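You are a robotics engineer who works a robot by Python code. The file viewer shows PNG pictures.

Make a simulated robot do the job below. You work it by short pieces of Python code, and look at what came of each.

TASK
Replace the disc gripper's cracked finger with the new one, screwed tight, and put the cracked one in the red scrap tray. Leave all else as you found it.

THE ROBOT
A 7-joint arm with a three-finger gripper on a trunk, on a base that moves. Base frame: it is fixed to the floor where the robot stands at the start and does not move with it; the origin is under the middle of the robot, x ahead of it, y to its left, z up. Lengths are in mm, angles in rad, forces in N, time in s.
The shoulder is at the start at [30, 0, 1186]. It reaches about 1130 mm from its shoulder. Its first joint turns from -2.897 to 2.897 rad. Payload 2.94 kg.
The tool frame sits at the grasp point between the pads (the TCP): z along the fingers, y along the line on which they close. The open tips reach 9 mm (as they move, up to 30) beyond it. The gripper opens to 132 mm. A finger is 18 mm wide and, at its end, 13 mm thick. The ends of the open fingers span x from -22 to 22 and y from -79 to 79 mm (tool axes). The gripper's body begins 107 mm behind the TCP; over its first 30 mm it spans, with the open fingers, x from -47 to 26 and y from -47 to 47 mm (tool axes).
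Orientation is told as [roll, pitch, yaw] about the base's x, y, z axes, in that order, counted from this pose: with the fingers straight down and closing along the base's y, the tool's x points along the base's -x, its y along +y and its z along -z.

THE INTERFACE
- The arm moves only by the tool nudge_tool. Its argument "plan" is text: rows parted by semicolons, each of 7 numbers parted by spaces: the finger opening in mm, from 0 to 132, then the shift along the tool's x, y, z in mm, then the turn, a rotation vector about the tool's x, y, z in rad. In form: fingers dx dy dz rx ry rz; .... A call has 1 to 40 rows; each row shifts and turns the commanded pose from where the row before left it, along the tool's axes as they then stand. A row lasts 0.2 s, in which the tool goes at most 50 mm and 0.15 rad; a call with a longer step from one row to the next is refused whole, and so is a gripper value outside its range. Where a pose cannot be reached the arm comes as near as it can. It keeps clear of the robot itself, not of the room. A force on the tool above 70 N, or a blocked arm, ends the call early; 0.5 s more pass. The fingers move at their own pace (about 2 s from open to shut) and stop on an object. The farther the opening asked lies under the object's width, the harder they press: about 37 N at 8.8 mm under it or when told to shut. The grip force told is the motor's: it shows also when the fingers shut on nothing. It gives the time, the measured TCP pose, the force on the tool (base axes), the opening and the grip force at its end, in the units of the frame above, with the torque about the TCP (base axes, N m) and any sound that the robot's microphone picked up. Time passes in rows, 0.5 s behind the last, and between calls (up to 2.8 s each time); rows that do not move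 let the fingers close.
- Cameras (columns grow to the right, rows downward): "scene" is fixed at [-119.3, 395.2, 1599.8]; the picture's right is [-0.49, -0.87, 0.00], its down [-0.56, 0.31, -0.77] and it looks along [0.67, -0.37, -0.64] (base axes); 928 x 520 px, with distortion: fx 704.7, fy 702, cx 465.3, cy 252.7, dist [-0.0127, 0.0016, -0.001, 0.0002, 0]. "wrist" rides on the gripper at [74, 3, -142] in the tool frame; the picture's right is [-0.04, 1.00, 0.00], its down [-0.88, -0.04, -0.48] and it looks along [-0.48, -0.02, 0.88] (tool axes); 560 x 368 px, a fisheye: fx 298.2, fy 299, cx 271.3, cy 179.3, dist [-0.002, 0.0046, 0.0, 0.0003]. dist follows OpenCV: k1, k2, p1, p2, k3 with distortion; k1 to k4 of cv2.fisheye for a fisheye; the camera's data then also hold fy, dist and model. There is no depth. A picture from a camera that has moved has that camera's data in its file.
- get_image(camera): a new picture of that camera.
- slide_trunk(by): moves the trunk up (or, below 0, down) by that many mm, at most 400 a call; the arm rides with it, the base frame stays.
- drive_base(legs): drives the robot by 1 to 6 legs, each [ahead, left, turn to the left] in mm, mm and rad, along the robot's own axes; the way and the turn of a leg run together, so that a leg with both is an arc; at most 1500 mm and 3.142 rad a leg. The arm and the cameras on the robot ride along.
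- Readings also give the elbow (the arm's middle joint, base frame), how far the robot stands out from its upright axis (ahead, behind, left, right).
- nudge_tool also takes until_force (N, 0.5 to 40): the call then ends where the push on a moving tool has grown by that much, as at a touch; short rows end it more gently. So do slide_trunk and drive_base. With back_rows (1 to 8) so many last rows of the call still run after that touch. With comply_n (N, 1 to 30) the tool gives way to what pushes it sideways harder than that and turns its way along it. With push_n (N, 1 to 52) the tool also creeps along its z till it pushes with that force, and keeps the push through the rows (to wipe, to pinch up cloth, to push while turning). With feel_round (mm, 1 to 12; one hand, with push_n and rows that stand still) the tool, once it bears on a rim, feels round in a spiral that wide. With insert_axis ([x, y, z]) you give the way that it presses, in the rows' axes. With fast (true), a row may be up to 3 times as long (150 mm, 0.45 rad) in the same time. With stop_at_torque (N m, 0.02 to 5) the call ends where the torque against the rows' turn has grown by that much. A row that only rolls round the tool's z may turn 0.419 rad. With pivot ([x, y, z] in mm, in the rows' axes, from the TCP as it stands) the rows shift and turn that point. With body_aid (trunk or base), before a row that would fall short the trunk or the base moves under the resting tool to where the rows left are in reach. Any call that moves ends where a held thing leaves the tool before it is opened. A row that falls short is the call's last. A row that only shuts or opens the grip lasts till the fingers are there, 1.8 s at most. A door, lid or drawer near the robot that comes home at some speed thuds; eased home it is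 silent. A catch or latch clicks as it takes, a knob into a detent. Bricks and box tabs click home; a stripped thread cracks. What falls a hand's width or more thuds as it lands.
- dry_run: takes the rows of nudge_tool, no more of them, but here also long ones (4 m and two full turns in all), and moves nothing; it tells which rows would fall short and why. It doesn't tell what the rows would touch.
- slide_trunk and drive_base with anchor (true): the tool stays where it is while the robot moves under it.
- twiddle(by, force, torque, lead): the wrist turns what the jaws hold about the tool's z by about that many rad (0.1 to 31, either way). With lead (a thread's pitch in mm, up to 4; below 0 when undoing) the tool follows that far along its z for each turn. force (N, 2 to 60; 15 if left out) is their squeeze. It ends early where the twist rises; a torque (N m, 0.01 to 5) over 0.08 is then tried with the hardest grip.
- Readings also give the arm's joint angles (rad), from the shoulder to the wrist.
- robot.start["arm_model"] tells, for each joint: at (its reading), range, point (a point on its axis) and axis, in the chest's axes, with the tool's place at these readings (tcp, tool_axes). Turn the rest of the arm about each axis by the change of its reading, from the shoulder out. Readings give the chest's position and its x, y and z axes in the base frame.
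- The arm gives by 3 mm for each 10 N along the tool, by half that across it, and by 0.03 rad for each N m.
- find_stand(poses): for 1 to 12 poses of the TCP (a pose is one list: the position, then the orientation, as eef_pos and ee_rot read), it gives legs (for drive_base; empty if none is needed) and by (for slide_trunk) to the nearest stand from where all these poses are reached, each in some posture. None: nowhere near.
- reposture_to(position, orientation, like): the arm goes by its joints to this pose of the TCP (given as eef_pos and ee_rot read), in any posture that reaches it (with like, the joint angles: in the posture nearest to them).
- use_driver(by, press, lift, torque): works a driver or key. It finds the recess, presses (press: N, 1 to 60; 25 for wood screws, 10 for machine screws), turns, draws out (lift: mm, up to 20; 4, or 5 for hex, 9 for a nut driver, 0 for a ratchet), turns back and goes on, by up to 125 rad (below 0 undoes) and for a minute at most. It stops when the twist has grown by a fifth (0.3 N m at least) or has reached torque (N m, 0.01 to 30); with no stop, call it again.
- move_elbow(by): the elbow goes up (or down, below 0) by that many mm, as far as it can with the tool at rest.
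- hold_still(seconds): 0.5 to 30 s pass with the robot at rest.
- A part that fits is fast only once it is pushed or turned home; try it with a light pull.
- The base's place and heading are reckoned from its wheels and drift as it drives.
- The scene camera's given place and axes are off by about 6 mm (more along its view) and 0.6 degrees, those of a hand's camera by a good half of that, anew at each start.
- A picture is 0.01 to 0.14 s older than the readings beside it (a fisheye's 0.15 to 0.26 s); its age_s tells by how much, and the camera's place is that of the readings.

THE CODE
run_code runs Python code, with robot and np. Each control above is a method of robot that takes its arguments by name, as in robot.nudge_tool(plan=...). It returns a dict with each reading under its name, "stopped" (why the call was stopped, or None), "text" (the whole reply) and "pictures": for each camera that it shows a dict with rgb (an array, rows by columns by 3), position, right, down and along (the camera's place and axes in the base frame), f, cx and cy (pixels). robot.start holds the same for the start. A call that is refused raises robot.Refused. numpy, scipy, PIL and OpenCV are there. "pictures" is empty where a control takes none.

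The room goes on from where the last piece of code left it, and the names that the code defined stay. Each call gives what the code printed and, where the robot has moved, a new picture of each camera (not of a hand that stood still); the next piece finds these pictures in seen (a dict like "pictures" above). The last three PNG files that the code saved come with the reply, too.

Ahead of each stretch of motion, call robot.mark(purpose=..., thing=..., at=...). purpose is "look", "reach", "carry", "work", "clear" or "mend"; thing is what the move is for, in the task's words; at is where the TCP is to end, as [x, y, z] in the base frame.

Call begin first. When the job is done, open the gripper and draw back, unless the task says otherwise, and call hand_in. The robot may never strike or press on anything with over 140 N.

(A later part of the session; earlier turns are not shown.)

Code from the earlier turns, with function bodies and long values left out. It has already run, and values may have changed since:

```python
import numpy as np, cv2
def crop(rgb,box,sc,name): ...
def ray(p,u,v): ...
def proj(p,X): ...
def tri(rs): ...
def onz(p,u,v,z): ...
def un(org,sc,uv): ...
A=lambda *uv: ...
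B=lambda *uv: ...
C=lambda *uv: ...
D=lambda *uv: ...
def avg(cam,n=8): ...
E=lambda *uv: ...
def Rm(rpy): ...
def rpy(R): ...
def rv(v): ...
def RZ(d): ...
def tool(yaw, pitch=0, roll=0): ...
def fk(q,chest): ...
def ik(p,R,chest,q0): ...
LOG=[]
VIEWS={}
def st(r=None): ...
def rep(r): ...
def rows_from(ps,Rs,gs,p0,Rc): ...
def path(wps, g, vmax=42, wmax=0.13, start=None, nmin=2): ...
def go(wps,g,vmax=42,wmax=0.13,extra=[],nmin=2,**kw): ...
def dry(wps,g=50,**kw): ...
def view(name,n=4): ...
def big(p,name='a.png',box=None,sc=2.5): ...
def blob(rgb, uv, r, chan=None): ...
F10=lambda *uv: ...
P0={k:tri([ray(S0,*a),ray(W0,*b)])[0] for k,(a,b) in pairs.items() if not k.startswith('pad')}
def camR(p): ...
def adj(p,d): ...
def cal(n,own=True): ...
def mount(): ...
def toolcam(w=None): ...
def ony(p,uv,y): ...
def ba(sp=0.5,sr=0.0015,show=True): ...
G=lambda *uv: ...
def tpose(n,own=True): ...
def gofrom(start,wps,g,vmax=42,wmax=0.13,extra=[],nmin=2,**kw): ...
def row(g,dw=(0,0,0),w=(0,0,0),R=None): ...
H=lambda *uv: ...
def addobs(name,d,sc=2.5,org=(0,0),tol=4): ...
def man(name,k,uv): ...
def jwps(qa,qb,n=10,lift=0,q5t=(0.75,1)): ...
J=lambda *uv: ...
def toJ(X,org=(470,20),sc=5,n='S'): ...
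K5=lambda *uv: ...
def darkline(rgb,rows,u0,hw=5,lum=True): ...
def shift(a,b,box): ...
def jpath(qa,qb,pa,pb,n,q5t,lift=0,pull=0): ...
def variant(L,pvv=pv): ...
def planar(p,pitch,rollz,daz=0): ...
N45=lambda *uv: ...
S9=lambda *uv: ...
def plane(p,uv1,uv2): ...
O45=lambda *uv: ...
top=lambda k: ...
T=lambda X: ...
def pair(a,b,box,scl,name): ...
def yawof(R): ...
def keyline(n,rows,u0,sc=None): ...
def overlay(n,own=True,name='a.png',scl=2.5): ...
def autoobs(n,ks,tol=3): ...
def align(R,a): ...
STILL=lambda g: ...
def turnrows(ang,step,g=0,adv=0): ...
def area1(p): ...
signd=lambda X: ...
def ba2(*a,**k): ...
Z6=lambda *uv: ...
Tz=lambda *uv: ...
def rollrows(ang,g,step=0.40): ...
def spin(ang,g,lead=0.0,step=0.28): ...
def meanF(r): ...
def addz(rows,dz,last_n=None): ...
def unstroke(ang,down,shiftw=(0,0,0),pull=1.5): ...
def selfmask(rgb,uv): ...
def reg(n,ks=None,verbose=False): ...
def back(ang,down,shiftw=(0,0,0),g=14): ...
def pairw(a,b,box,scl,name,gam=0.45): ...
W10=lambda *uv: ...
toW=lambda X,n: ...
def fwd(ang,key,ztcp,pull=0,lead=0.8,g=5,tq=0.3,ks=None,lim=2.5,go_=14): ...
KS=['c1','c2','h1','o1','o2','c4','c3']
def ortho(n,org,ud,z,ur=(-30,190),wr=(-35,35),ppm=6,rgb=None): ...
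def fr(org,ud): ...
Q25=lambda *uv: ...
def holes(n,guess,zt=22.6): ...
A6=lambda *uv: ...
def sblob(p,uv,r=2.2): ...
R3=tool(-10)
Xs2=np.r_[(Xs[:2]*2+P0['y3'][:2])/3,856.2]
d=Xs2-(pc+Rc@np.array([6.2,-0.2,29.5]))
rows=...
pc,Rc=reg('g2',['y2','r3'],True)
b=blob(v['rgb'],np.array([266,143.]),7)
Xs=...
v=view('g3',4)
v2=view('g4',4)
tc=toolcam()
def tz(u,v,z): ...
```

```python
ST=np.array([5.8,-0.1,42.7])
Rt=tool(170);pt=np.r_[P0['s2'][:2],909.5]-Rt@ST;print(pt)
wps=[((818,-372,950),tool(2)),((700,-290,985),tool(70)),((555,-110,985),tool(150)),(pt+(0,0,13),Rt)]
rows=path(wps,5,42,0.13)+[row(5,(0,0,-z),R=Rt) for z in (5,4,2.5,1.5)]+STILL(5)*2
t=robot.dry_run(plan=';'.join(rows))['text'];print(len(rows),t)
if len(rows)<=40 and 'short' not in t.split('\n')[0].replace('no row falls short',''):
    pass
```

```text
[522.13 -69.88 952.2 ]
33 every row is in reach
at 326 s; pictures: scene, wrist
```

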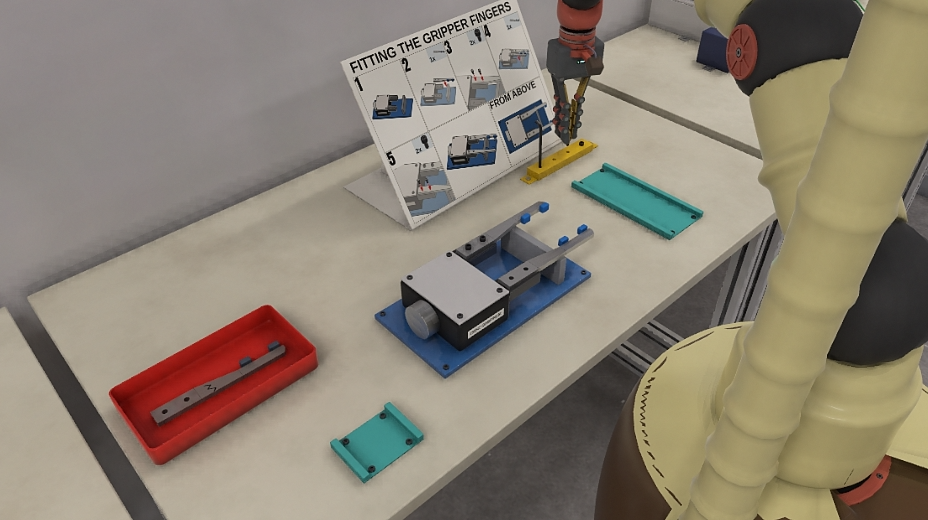

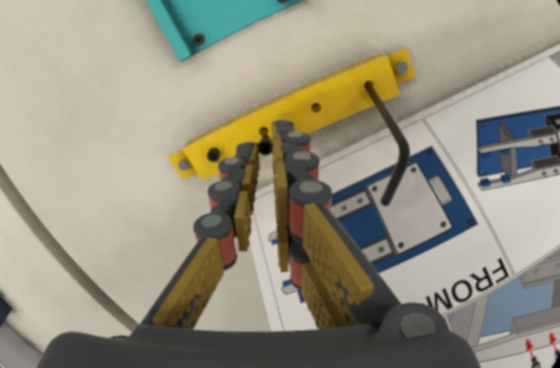

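```python
robot.mark(purpose='carry',thing='screw',at=list(pt.round(1)))
r=rep(robot.nudge_tool(plan=';'.join(rows)))
v=view('g5',6);pc,Rc=reg('g5',KS,True);print(pc,rpy(Rc),'tip',pc+Rc@ST,'target',P0['s2'])
print('hole px',proj(cal('g5'),np.r_[P0['s2'][:2],907]),'tip px',proj(tc,ST))
pairw(VIEWS['g4'],v,(235,110,300,180),10,'a.png',0.6)
big(v['scene'],'b.png',(490,220,600,300),9)
```

```text
t 332.8 pos [520.3, -71.6, 951.0] rot [-0.004, 0.003, 2.966] F [0.1, 0.3, -0.1] M [-0.02, 0.0, 0.01] w 8.9 gf 13.4 stop None
   | mean force: [-0.02, 0.29, 0.09]
   | joints allow a turn about the tool's z of: [5.76, 0.0]
g5 ['c1', 'c2', 'o1', 'c4', 'c3'] rms 0.08 [-1.75  0.1  -0.08] [ 2.53 -0.44 -2.53]
[519.38 -69.65 952.47] [-0.    0.    2.97] tip [525.22 -70.39 909.78] target [527.86 -70.79 909.39]
hole px [[265.35 132.29]] tip px [[265.52 137.55]]
at 333 s; pictures: scene, wrist, a.png, b.png
```

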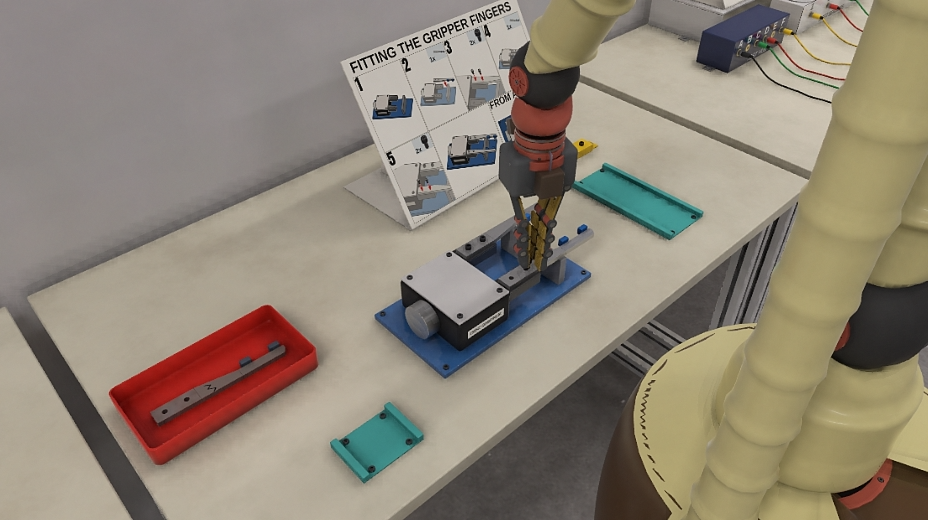

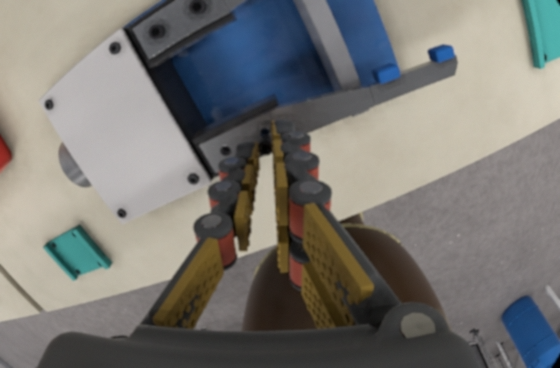

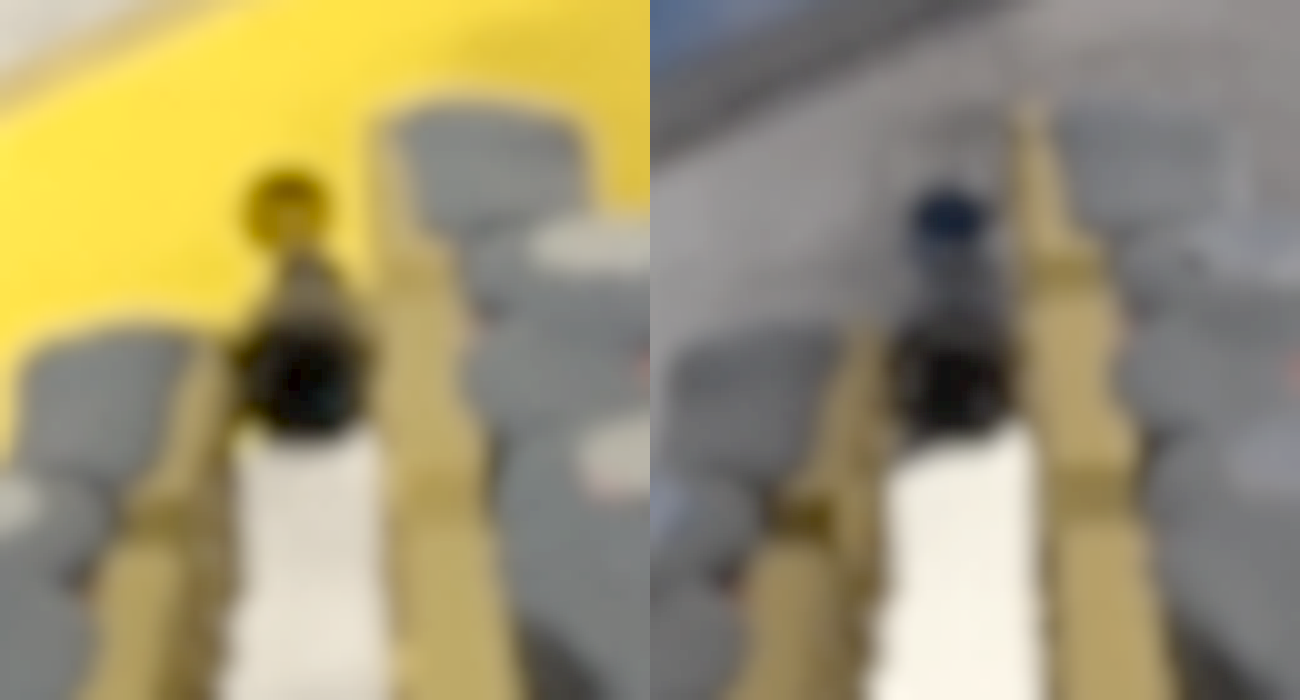

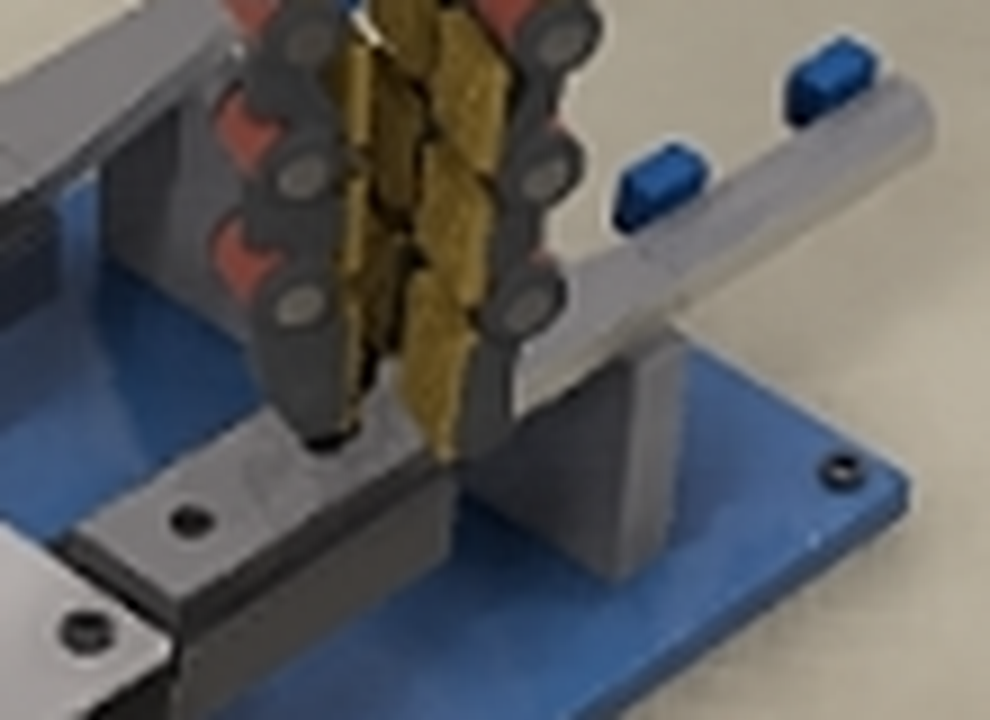

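```python
c_=cal('g5')
b=blob(v['rgb'],np.array([225.5,150.5]),4.3);print(b,onz(c_,*b,907),P0['s1'])
Xh=onz(c_,264.4,131.9,907);print(Xh)
T2=(Xh[:2]+P0['s2'][:2])/2
d=np.r_[T2-(pc+Rc@ST)[:2],-1.5];print(d)
robot.mark(purpose='carry',thing='screw',at=list((st()[0]+d).round(1)))
r=rep(robot.nudge_tool(plan=';'.join([row(5,d*np.array([.6,.6,.3])),row(5,d*np.array([.4,.4,.7]))]+STILL(5)*3)))
v=view('g6',6);pc,Rc=reg('g6',KS,True);print(pc,rpy(Rc),'tip',pc+Rc@ST,'target',T2)
pairw(VIEWS['g5'],v,(235,110,300,180),10,'a.png',0.6)
```

```text
[225.41 150.53] [520.99 -41.3  907.  ] [520.9  -41.56 909.6 ]
[528.25 -70.24 907.  ]
[ 2.84 -0.13 -1.5 ]
t 333.9 pos [522.7, -72.3, 950.2] rot [-0.004, 0.003, 2.968] F [-0.9, 0.3, 0.6] M [-0.06, 0.0, 0.03] w 8.9 gf 13.7 stop None
   | mean force: [-0.69, 0.11, 0.79]
   | joints allow a turn about the tool's z of: [5.76, 0.0]
g6 ['c1', 'c2', 'o1', 'c4', 'c3'] rms 0.07 [-0.03  0.3  -0.01] [ 1.32 -0.45 -2.05]
[522.07 -72.48 950.23] [-0.    0.    2.97] tip [527.92 -73.29 907.55] target [528.05 -70.51]
at 334 s; pictures: scene, wrist, a.png
```

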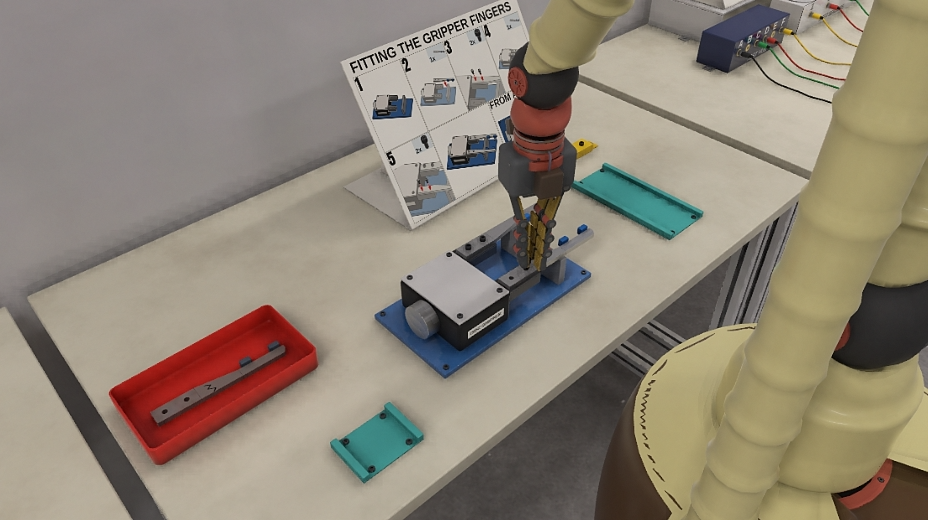

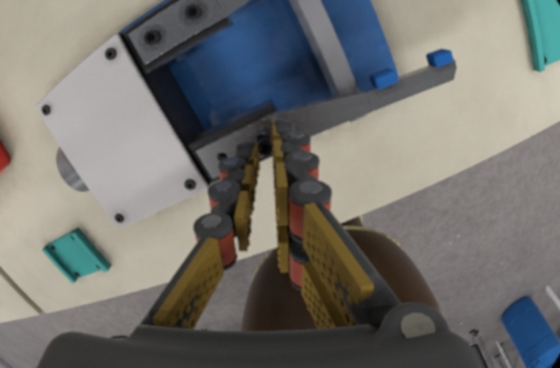

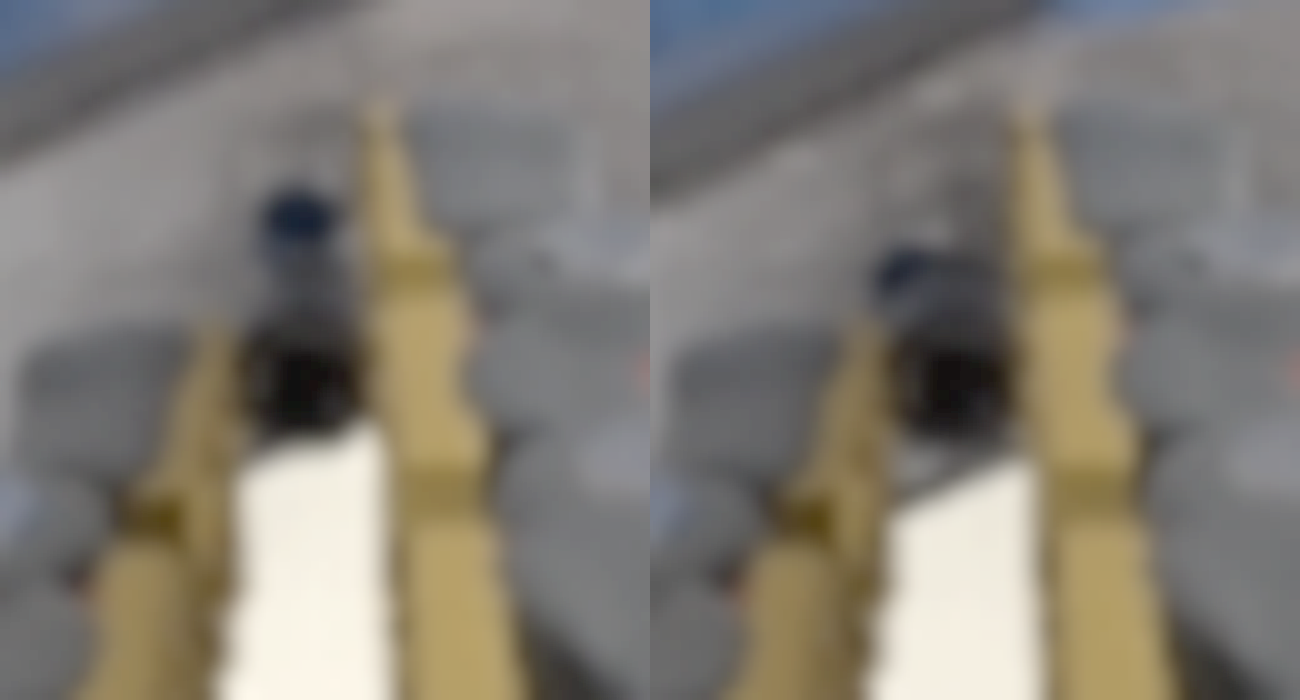

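```python
d=np.r_[T2-(pc+Rc@ST)[:2],0.4];print(d)
r=rep(robot.nudge_tool(plan=';'.join([row(5,d*np.array([.6,.6,1.2])),row(5,d*np.array([.4,.4,-.2]))]+STILL(5)*3)))
v=view('g7',6);pc,Rc=reg('g7',KS,True);print(pc,rpy(Rc),'tip',pc+Rc@ST,'target',T2)
pairw(VIEWS['g6'],v,(235,110,300,180),10,'a.png',0.6)
```

```text
[0.13 2.77 0.4 ]
t 335.0 pos [523.9, -69.0, 952.0] rot [-0.002, 0.003, 2.968] F [-0.2, -0.9, 0.3] M [-0.01, 0.02, -0.02] w 8.9 gf 13.3 stop None
   | mean force: [-0.1, -0.03, -0.13]
   | joints allow a turn about the tool's z of: [5.76, 0.0]
g7 ['c2', 'o1', 'c4', 'c3'] rms 0.10 [ 0.76  0.44 -0.43] [ 0.75  0.47 -2.3 ]
[522.59 -68.51 950.49] [-0.    0.    2.97] tip [528.42 -69.35 907.8 ] target [528.05 -70.51]
at 335 s; pictures: scene, wrist, a.png
```

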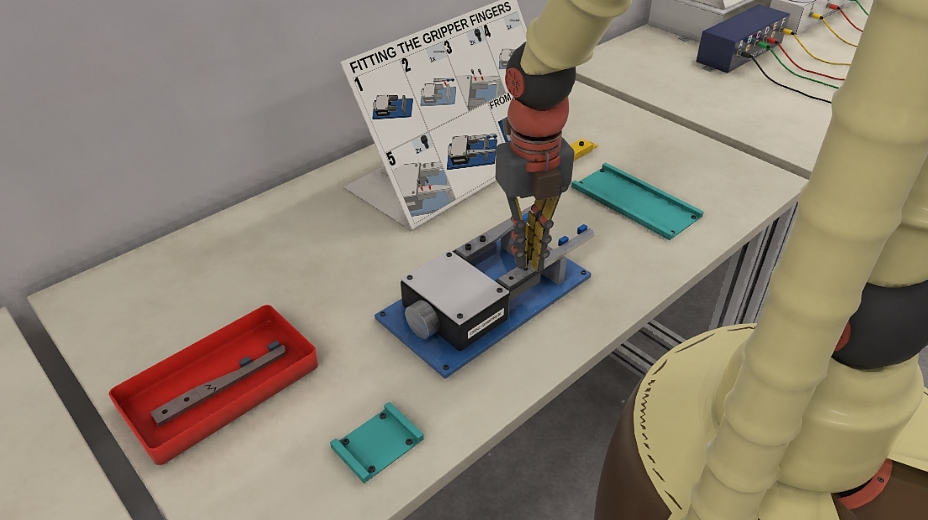

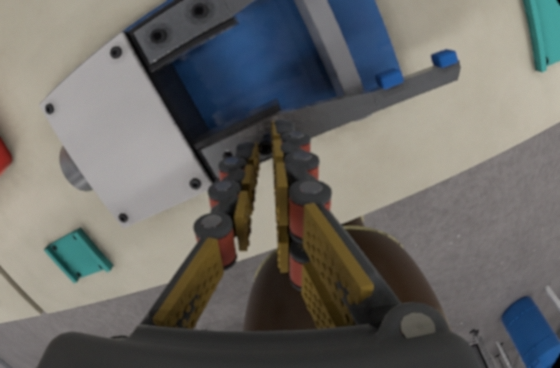

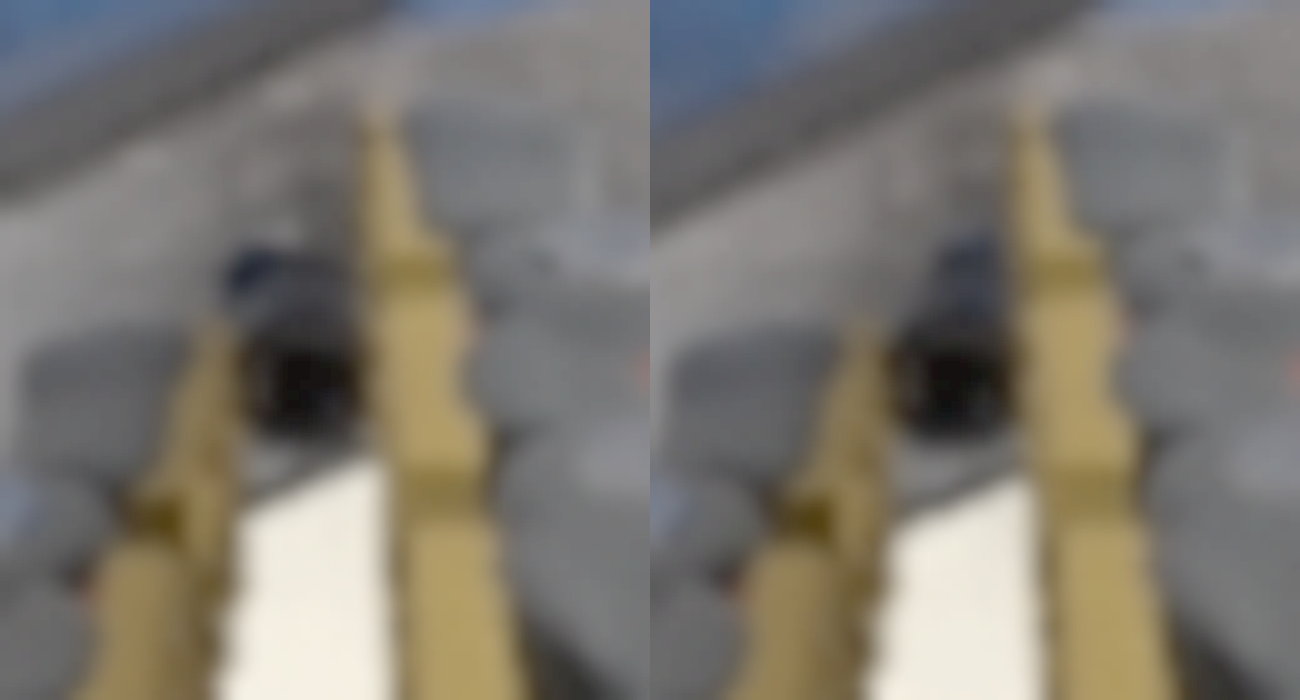

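```python
d=np.array([-0.3,-0.8,-0.2])
r=rep(robot.nudge_tool(plan=';'.join([row(5,d/3)]*3+STILL(5)*2)))
v=view('g8',6);pc,Rc=reg('g8',KS,True);print(pc,rpy(Rc),'tip',pc+Rc@ST,'target',T2)
pairw(VIEWS['g7'],v,(235,110,300,180),10,'a.png',0.6)
```

```text
t 336.1 pos [523.2, -70.1, 950.6] rot [-0.004, 0.003, 2.968] F [-0.5, 0.4, 0.1] M [-0.01, -0.03, 0.0] w 8.9 gf 13.2 stop None
   | mean force: [0.18, 0.21, -0.12]
   | joints allow a turn about the tool's z of: [5.76, 0.0]
g8 ['c2', 'o1', 'c4', 'c3'] rms 0.04 [-0.27 -0.66 -0.59] [ 2.59  0.02 -1.28]
[521.93 -69.82 950.47] [-0.    0.    2.97] tip [527.85 -70.66 907.79] target [528.05 -70.51]
at 336 s; pictures: scene, wrist, a.png
```

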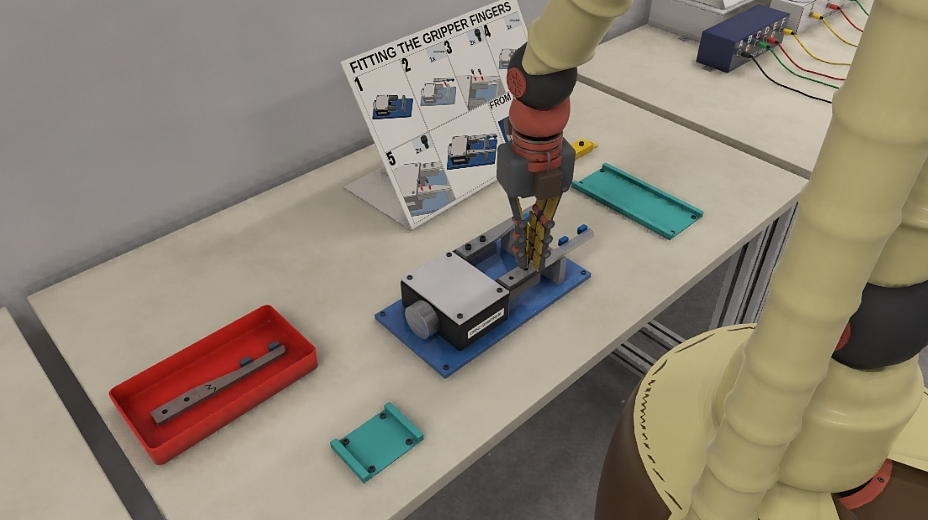

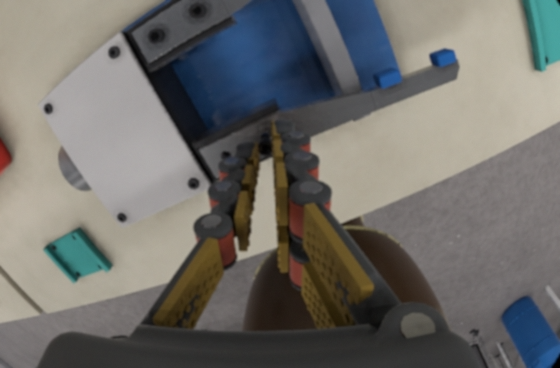

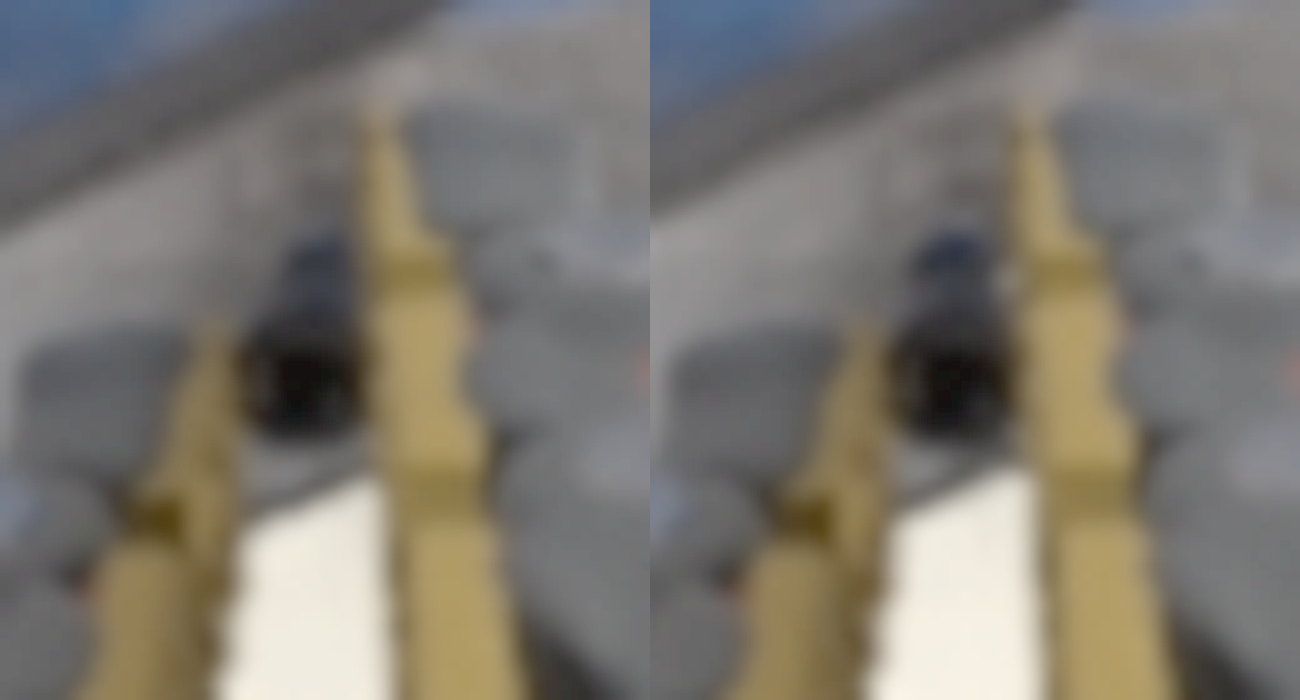

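```python
robot.mark(purpose='carry',thing='screw',at=[523,-70,941])
r=rep(robot.nudge_tool(plan=';'.join([row(5,(0.1,0,-0.6))]+[row(5,(0,0,-0.6))]*2+[row(5,(0,0,-1.0))]*9+STILL(5)*2),until_force=3))
v=view('g9',6);pc,Rc=reg('g9',KS,True);print(pc,rpy(Rc),'tip',pc+Rc@ST,'target',T2)
pairw(VIEWS['g8'],v,(235,110,300,180),10,'a.png',0.6)
pairw(VIEWS['g1']['scene'],v['scene'],(490,220,600,300),6,'b.png')
```

```text
t 338.7 pos [523.4, -69.5, 942.2] rot [-0.004, 0.001, 2.968] F [-2.4, -0.1, -0.4] M [0.09, 0.01, -0.01] w 8.9 gf 13.8 stop stopped in row 10: the force on the tool changed by as much as was asked; the commanded pose now lies on the row's line, as far along as the tool got
   | joints allow a turn about the tool's z of: [5.76, 0.0]
   | stopped in row 10: the force on the tool changed by as much as was asked; the commanded pose now lies on the row's line, as far along as the tool got
g9 ['c2', 'o1', 'c4', 'c3'] rms 0.08 [ 0.38  0.14 -0.05] [ 1.08  0.2  -1.6 ]
[522.27 -69.76 942.71] [-0.    0.    2.97] tip [528.1  -70.61 900.02] target [528.05 -70.51]
at 339 s; pictures: scene, wrist, a.png, b.png
```

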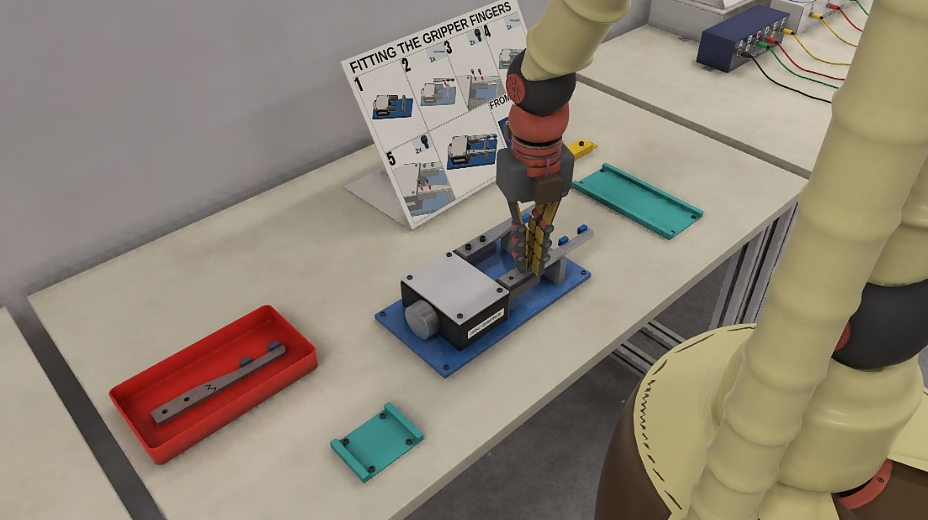

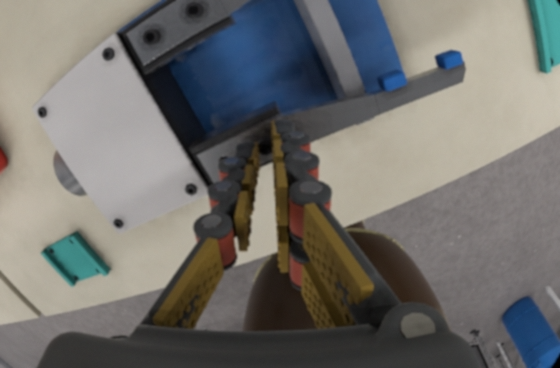

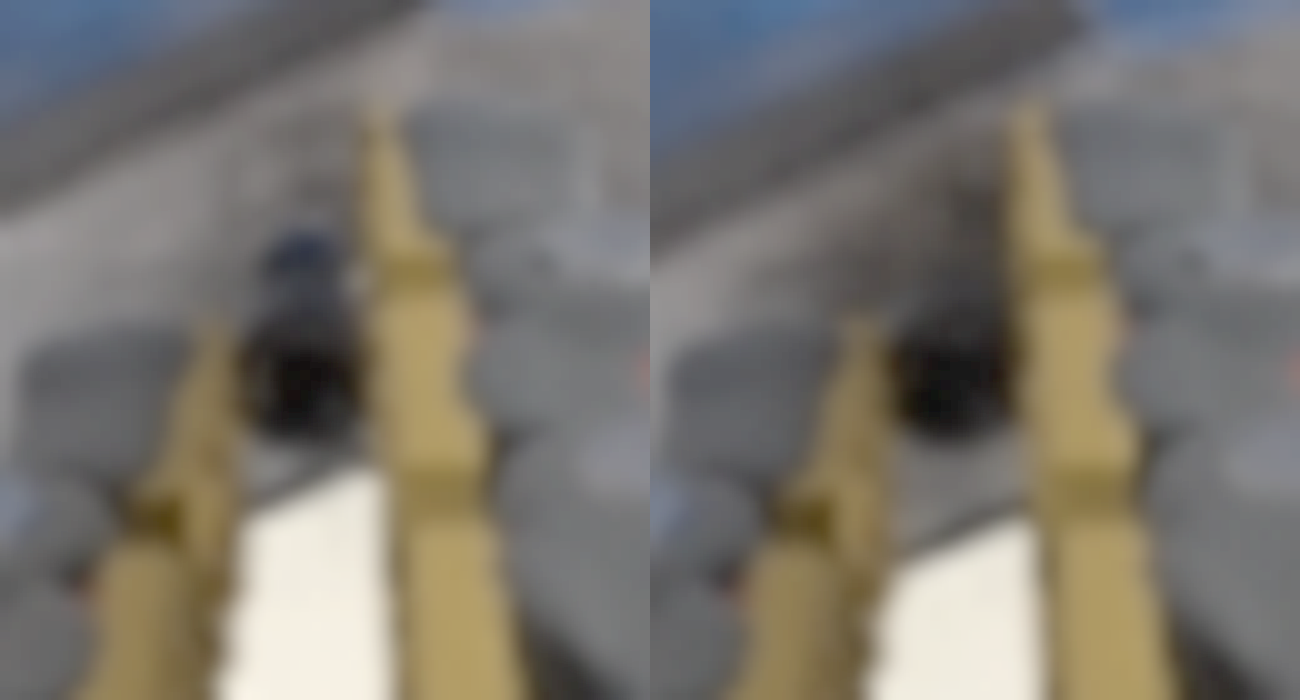

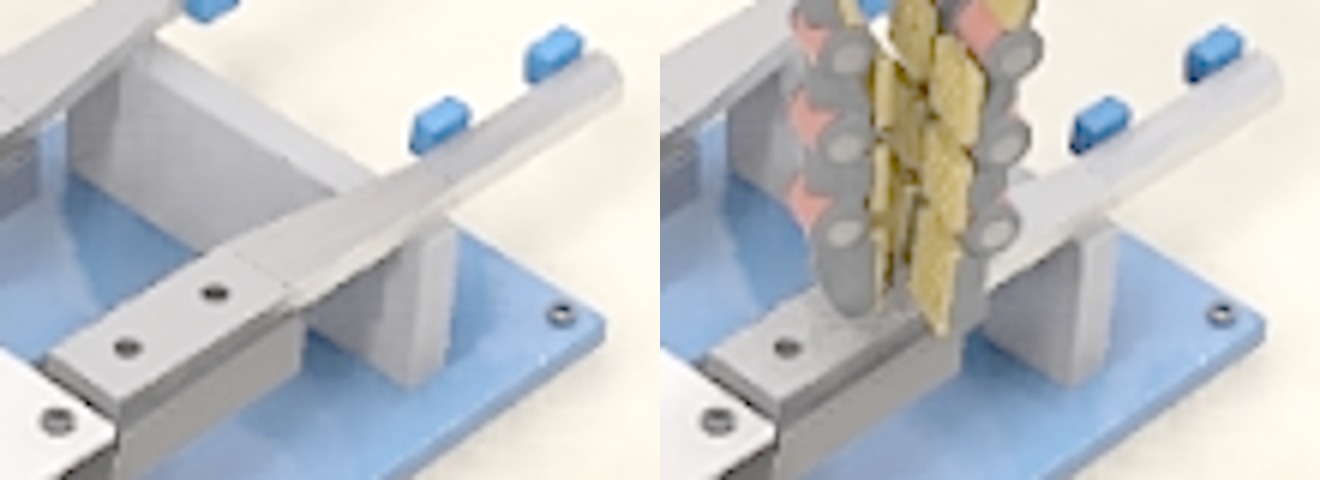

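```python
PV=[5.8,0,29.5]
robot.mark(purpose='work',thing='screw',at=[533,-72,941])
rows=[row(5,(-0.2,0,-0.7)),row(5,(0,0,-0.7))]+STILL(5)*3
r=rep(robot.nudge_tool(plan=';'.join(rows)))
v=view('tmp',4);pc,Rc=reg('tmp',KS,True);print('tip',pc+Rc@ST)
```

```text
t 339.8 pos [523.3, -69.5, 942.2] rot [-0.004, 0.004, 2.968] F [2.6, 0.9, 1.4] M [0.0, -0.04, 0.0] w 8.8 gf 13.5 stop None
   | mean force: [1.41, 1.86, 1.04]
   | joints allow a turn about the tool's z of: [5.76, 0.0]
tmp ['c2', 'o1', 'c4', 'c3'] rms 0.06 [-0.1  -0.51 -1.09] [ 2.69 -0.99 -0.99]
tip [528.19 -70.55 899.86]
at 340 s; pictures: scene, wrist
```

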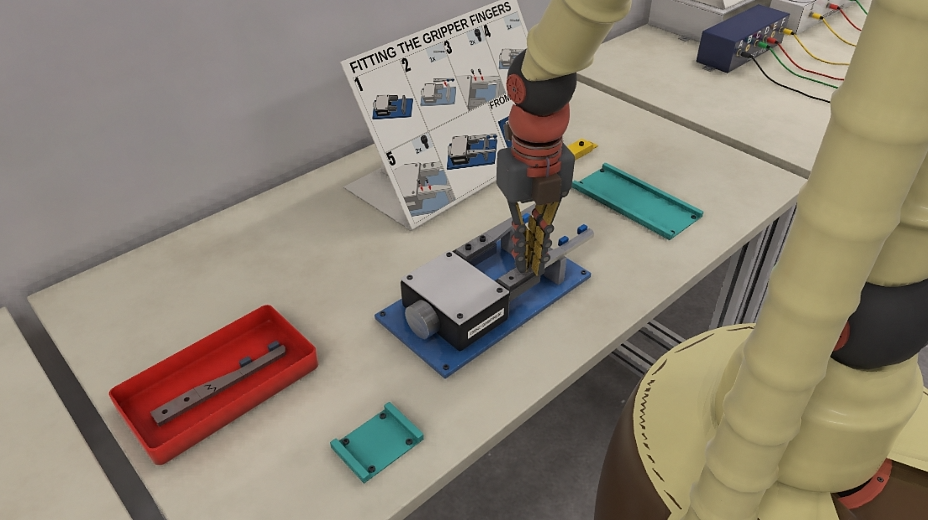

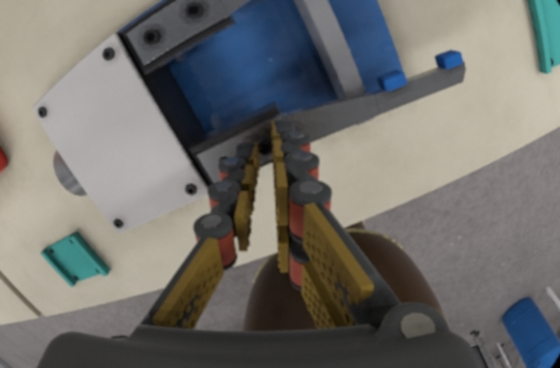

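```python
rows=spin(5.6,5,0.8,0.26)
rows=addz(rows[:4],0.8)+rows[4:]+STILL(5)*3
r=rep(robot.nudge_tool(plan=';'.join(rows),pivot=PV,fast=True,stop_at_torque=0.3))
v=view('h1v',4);pc,Rc=reg('h1v',KS,True);print('tip',pc+Rc@ST,yawof(Rc))
pairw(VIEWS['g9'],v,(235,110,300,180),10,'a.png',0.6)
pairw(VIEWS['g1']['scene'],v['scene'],(490,220,600,300),6,'b.png')
```

```text
t 345.3 pos [524.0, -72.8, 940.6] rot [0.004, 0.003, -2.636] F [0.7, 0.1, 3.8] M [0.01, -0.03, 0.02] w 8.8 gf 13.2 stop None
   | mean force: [0.55, 0.0, 4.14]
   | joints allow a turn about the tool's z of: [0.175, -5.585]
h1v ['c1', 'c2'] rms 0.06 [ 0.26 -0.13 -0.54] [ 0.52 -0.39 -0.6 ]
tip [527.66 -70.51 898.21] -151.14620343437358
at 345 s; pictures: scene, wrist, a.png, b.png
```

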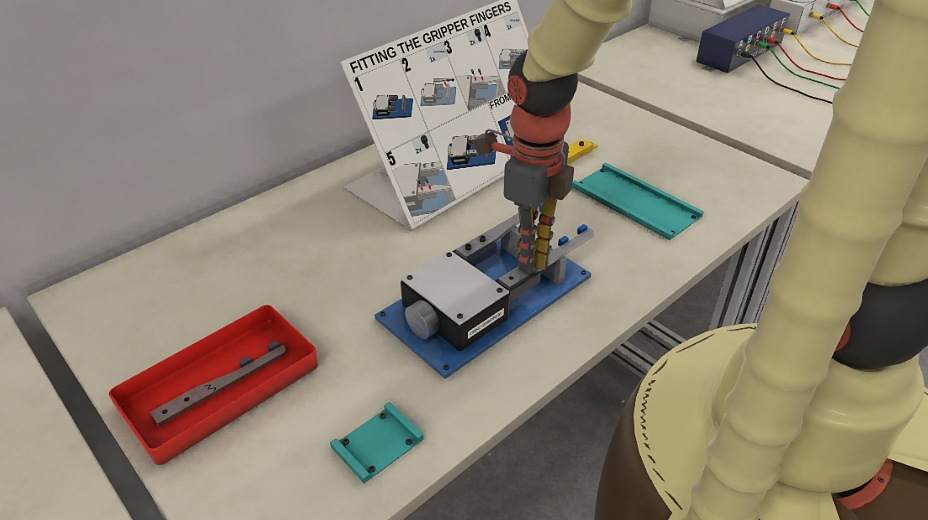

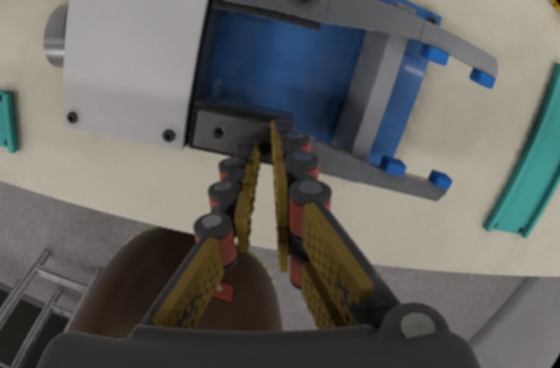

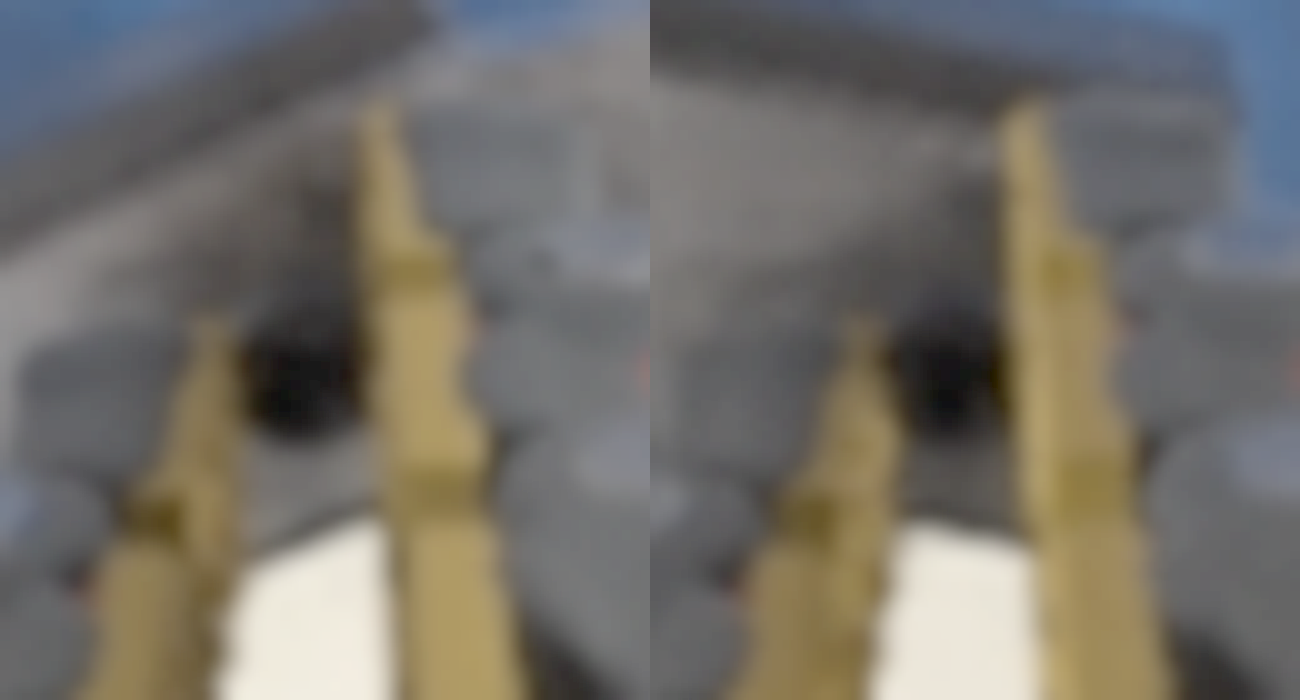

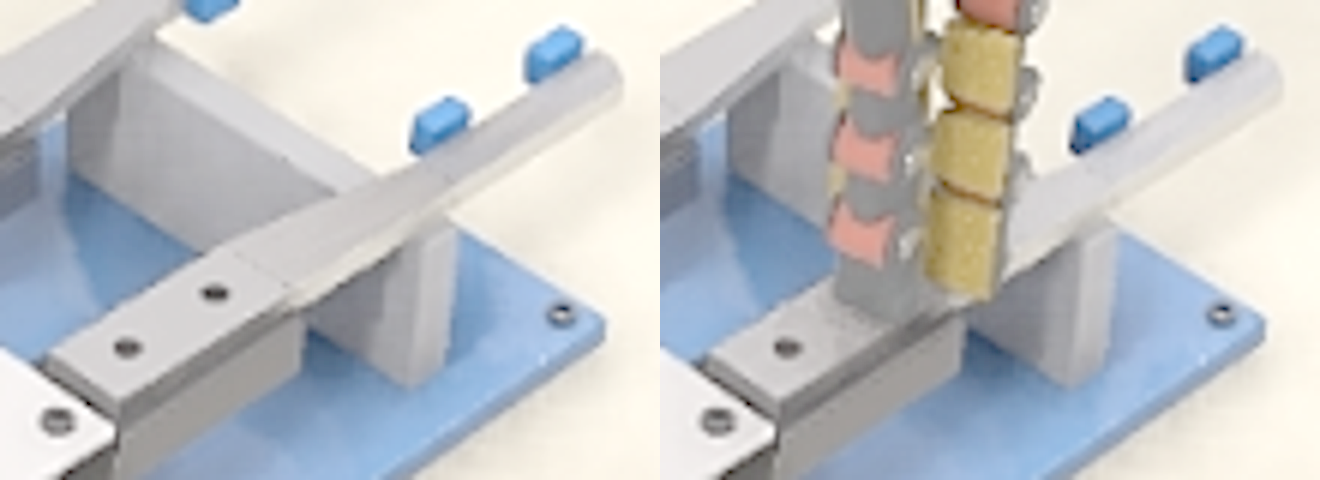

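```python
r=rep(robot.nudge_tool(plan=';'.join([row(5,(0,0,1.0))]*3+STILL(5)*4)))
v=view('tmp',4);pc,Rc=reg('tmp',KS,True);print('tip',pc+Rc@ST,pc)
```

```text
t 346.8 pos [523.8, -73.0, 941.0] rot [0.005, 0.004, -2.631] F [2.7, 1.9, -4.9] M [0.07, -0.07, 0.02] w 8.8 gf 13.6 stop None
   | mean force: [3.47, 1.37, -5.19]
   | joints allow a turn about the tool's z of: [0.175, -5.585]
tmp ['c1', 'c2'] rms 0.06 [ 0.16 -0.14 -0.41] [ 0.52 -0.31 -0.88]
tip [527.4  -70.56 898.46] [522.15 -73.4  941.14]
at 347 s; pictures: scene, wrist
```

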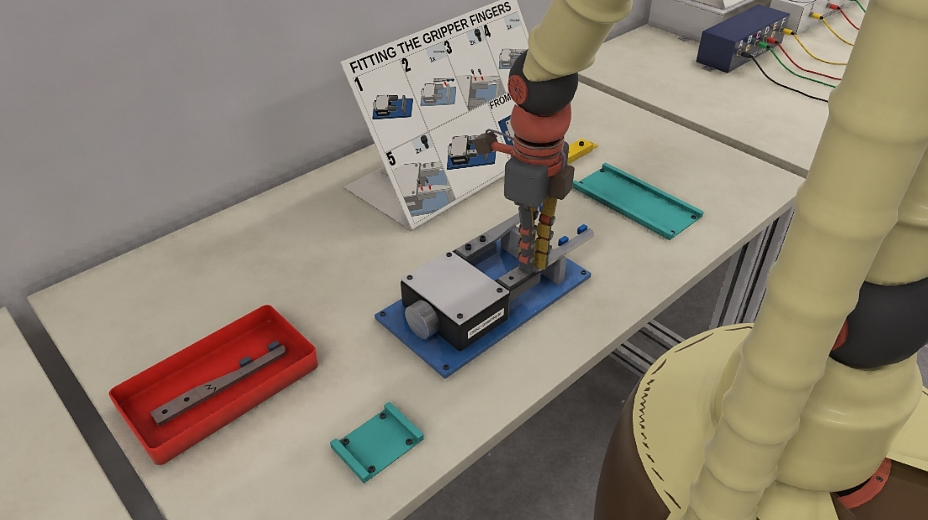

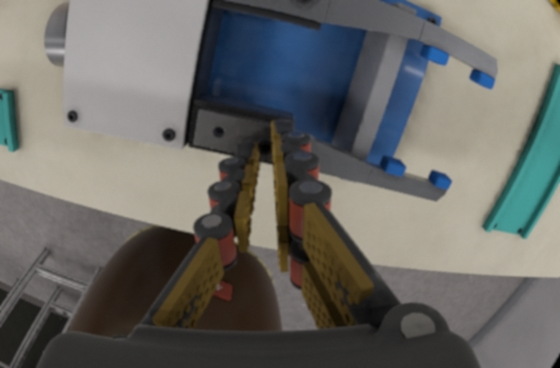

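```python
PV=[6.0,0,29.5]
robot.mark(purpose='work',thing='screw',at=[524,-73,939])
def headz(n,key):
    # height of the head's top, from the back rim of its silhouette
    return None
z=940.6;dn=2.0
for i in range(3):
    back(-5.6,dn)
    F=fwd(5.6,'s2',z,ks=KS,tq=0.1)
    if F is None: break
    z-=0.7;dn=0.0
v=view('h2v',4);pc,Rc=reg('h2v',KS,True);print(pc,yawof(Rc))
pairw(VIEWS['h1v'],v,(235,110,300,180),10,'a.png',0.6)
```

```text
358.6 corr [-1.61  0.64  1.82] [523.7, -74.3, 939.8] -150.7 F [ 1.2 -1.5  1. ] Mz -0.06 w 8.8 None []
369.5 corr [ 1.5  -0.27  0.99] [522.8, -73.6, 938.9] -150.8 F [-1.2  0.5  1.3] Mz 0.01 w 8.7 None []
380.0 corr [-1.08 -0.93  0.35] [523.0, -75.0, 938.5] -151.0 F [-0.4 -3.1 -0.1] Mz 0.02 w 8.4 None []
no features
[521.81 -73.45 939.37] -151.0572917977677
at 380 s; pictures: scene, wrist, a.png
```

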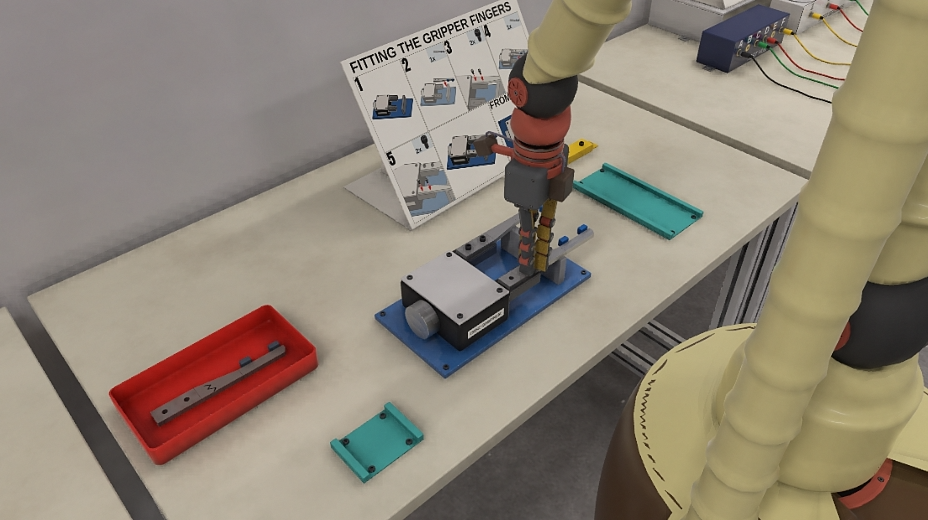

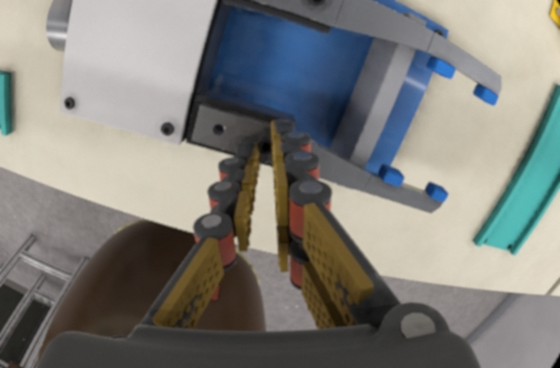

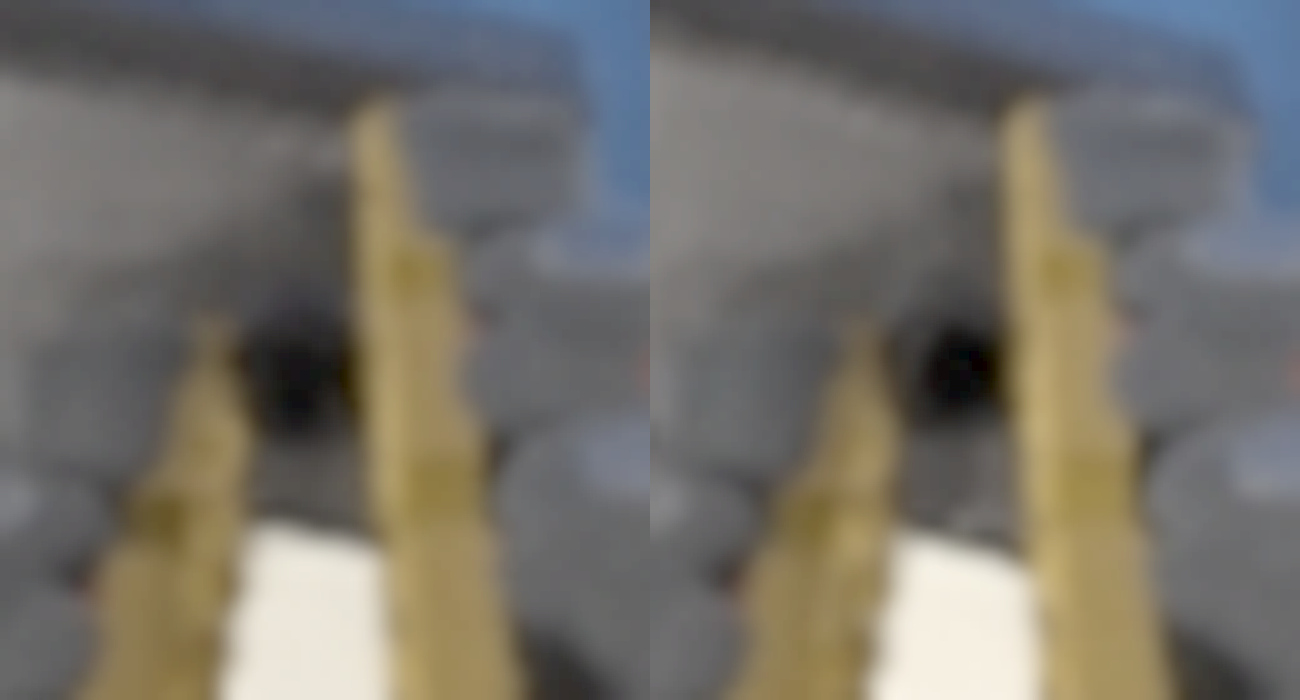

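```python
robot.mark(purpose='clear',thing='screw',at=[523,-75,965])
r=rep(robot.nudge_tool(plan=';'.join(['16 0 0 0 0 0 0']+[row(16,(0,0,z)) for z in (2,5,9,14)])))
robot.mark(purpose='reach',thing='screw',at=[846,-409,898])
r=go([((550,-115,990),tool(-138)),((700,-320,990),tool(-65)),((828,-408,945),tool(-15)),((846.5,-408.5,912),R3)],16,extra=[row(16,(0,0,-z),R=R3) for z in (5,4,3,2)]+STILL(16)*2)
v=view('i1',5);pc,Rc=reg('i1',['y2','r3','y3'],True);print(pc,rpy(Rc))
pairw(VIEWS['g1']['scene'],v['scene'],(455,220,565,300),6,'a.png')
big(v,'b.png',(215,90,335,180),10)
```

```text
t 381.9 pos [523.2, -71.7, 969.0] rot [0.003, 0.011, -2.627] F [-0.4, 0.5, -0.4] M [0.03, 0.0, 0.03] w 16.0 gf 0.1 stop None
   | joints allow a turn about the tool's z of: [0.175, -5.585]
t 388.3 pos [846.7, -410.4, 895.1] rot [-0.003, 0.006, -0.177] F [-0.1, 1.0, 0.0] M [0.0, 0.0, 0.04] w 16.0 gf 0.0 stop None
   | mean force: [0.07, 0.17, 0.14]
   | joints allow a turn about the tool's z of: [3.142, -2.793]
i1 ['y2', 'y3'] rms 0.11 [-0.34 -0.12  0.9 ] [-0.27 -0.85 -0.94]
[ 845.31 -409.64  895.64] [-0.    0.01 -0.18]
at 388 s; pictures: scene, wrist, a.png, b.png
```

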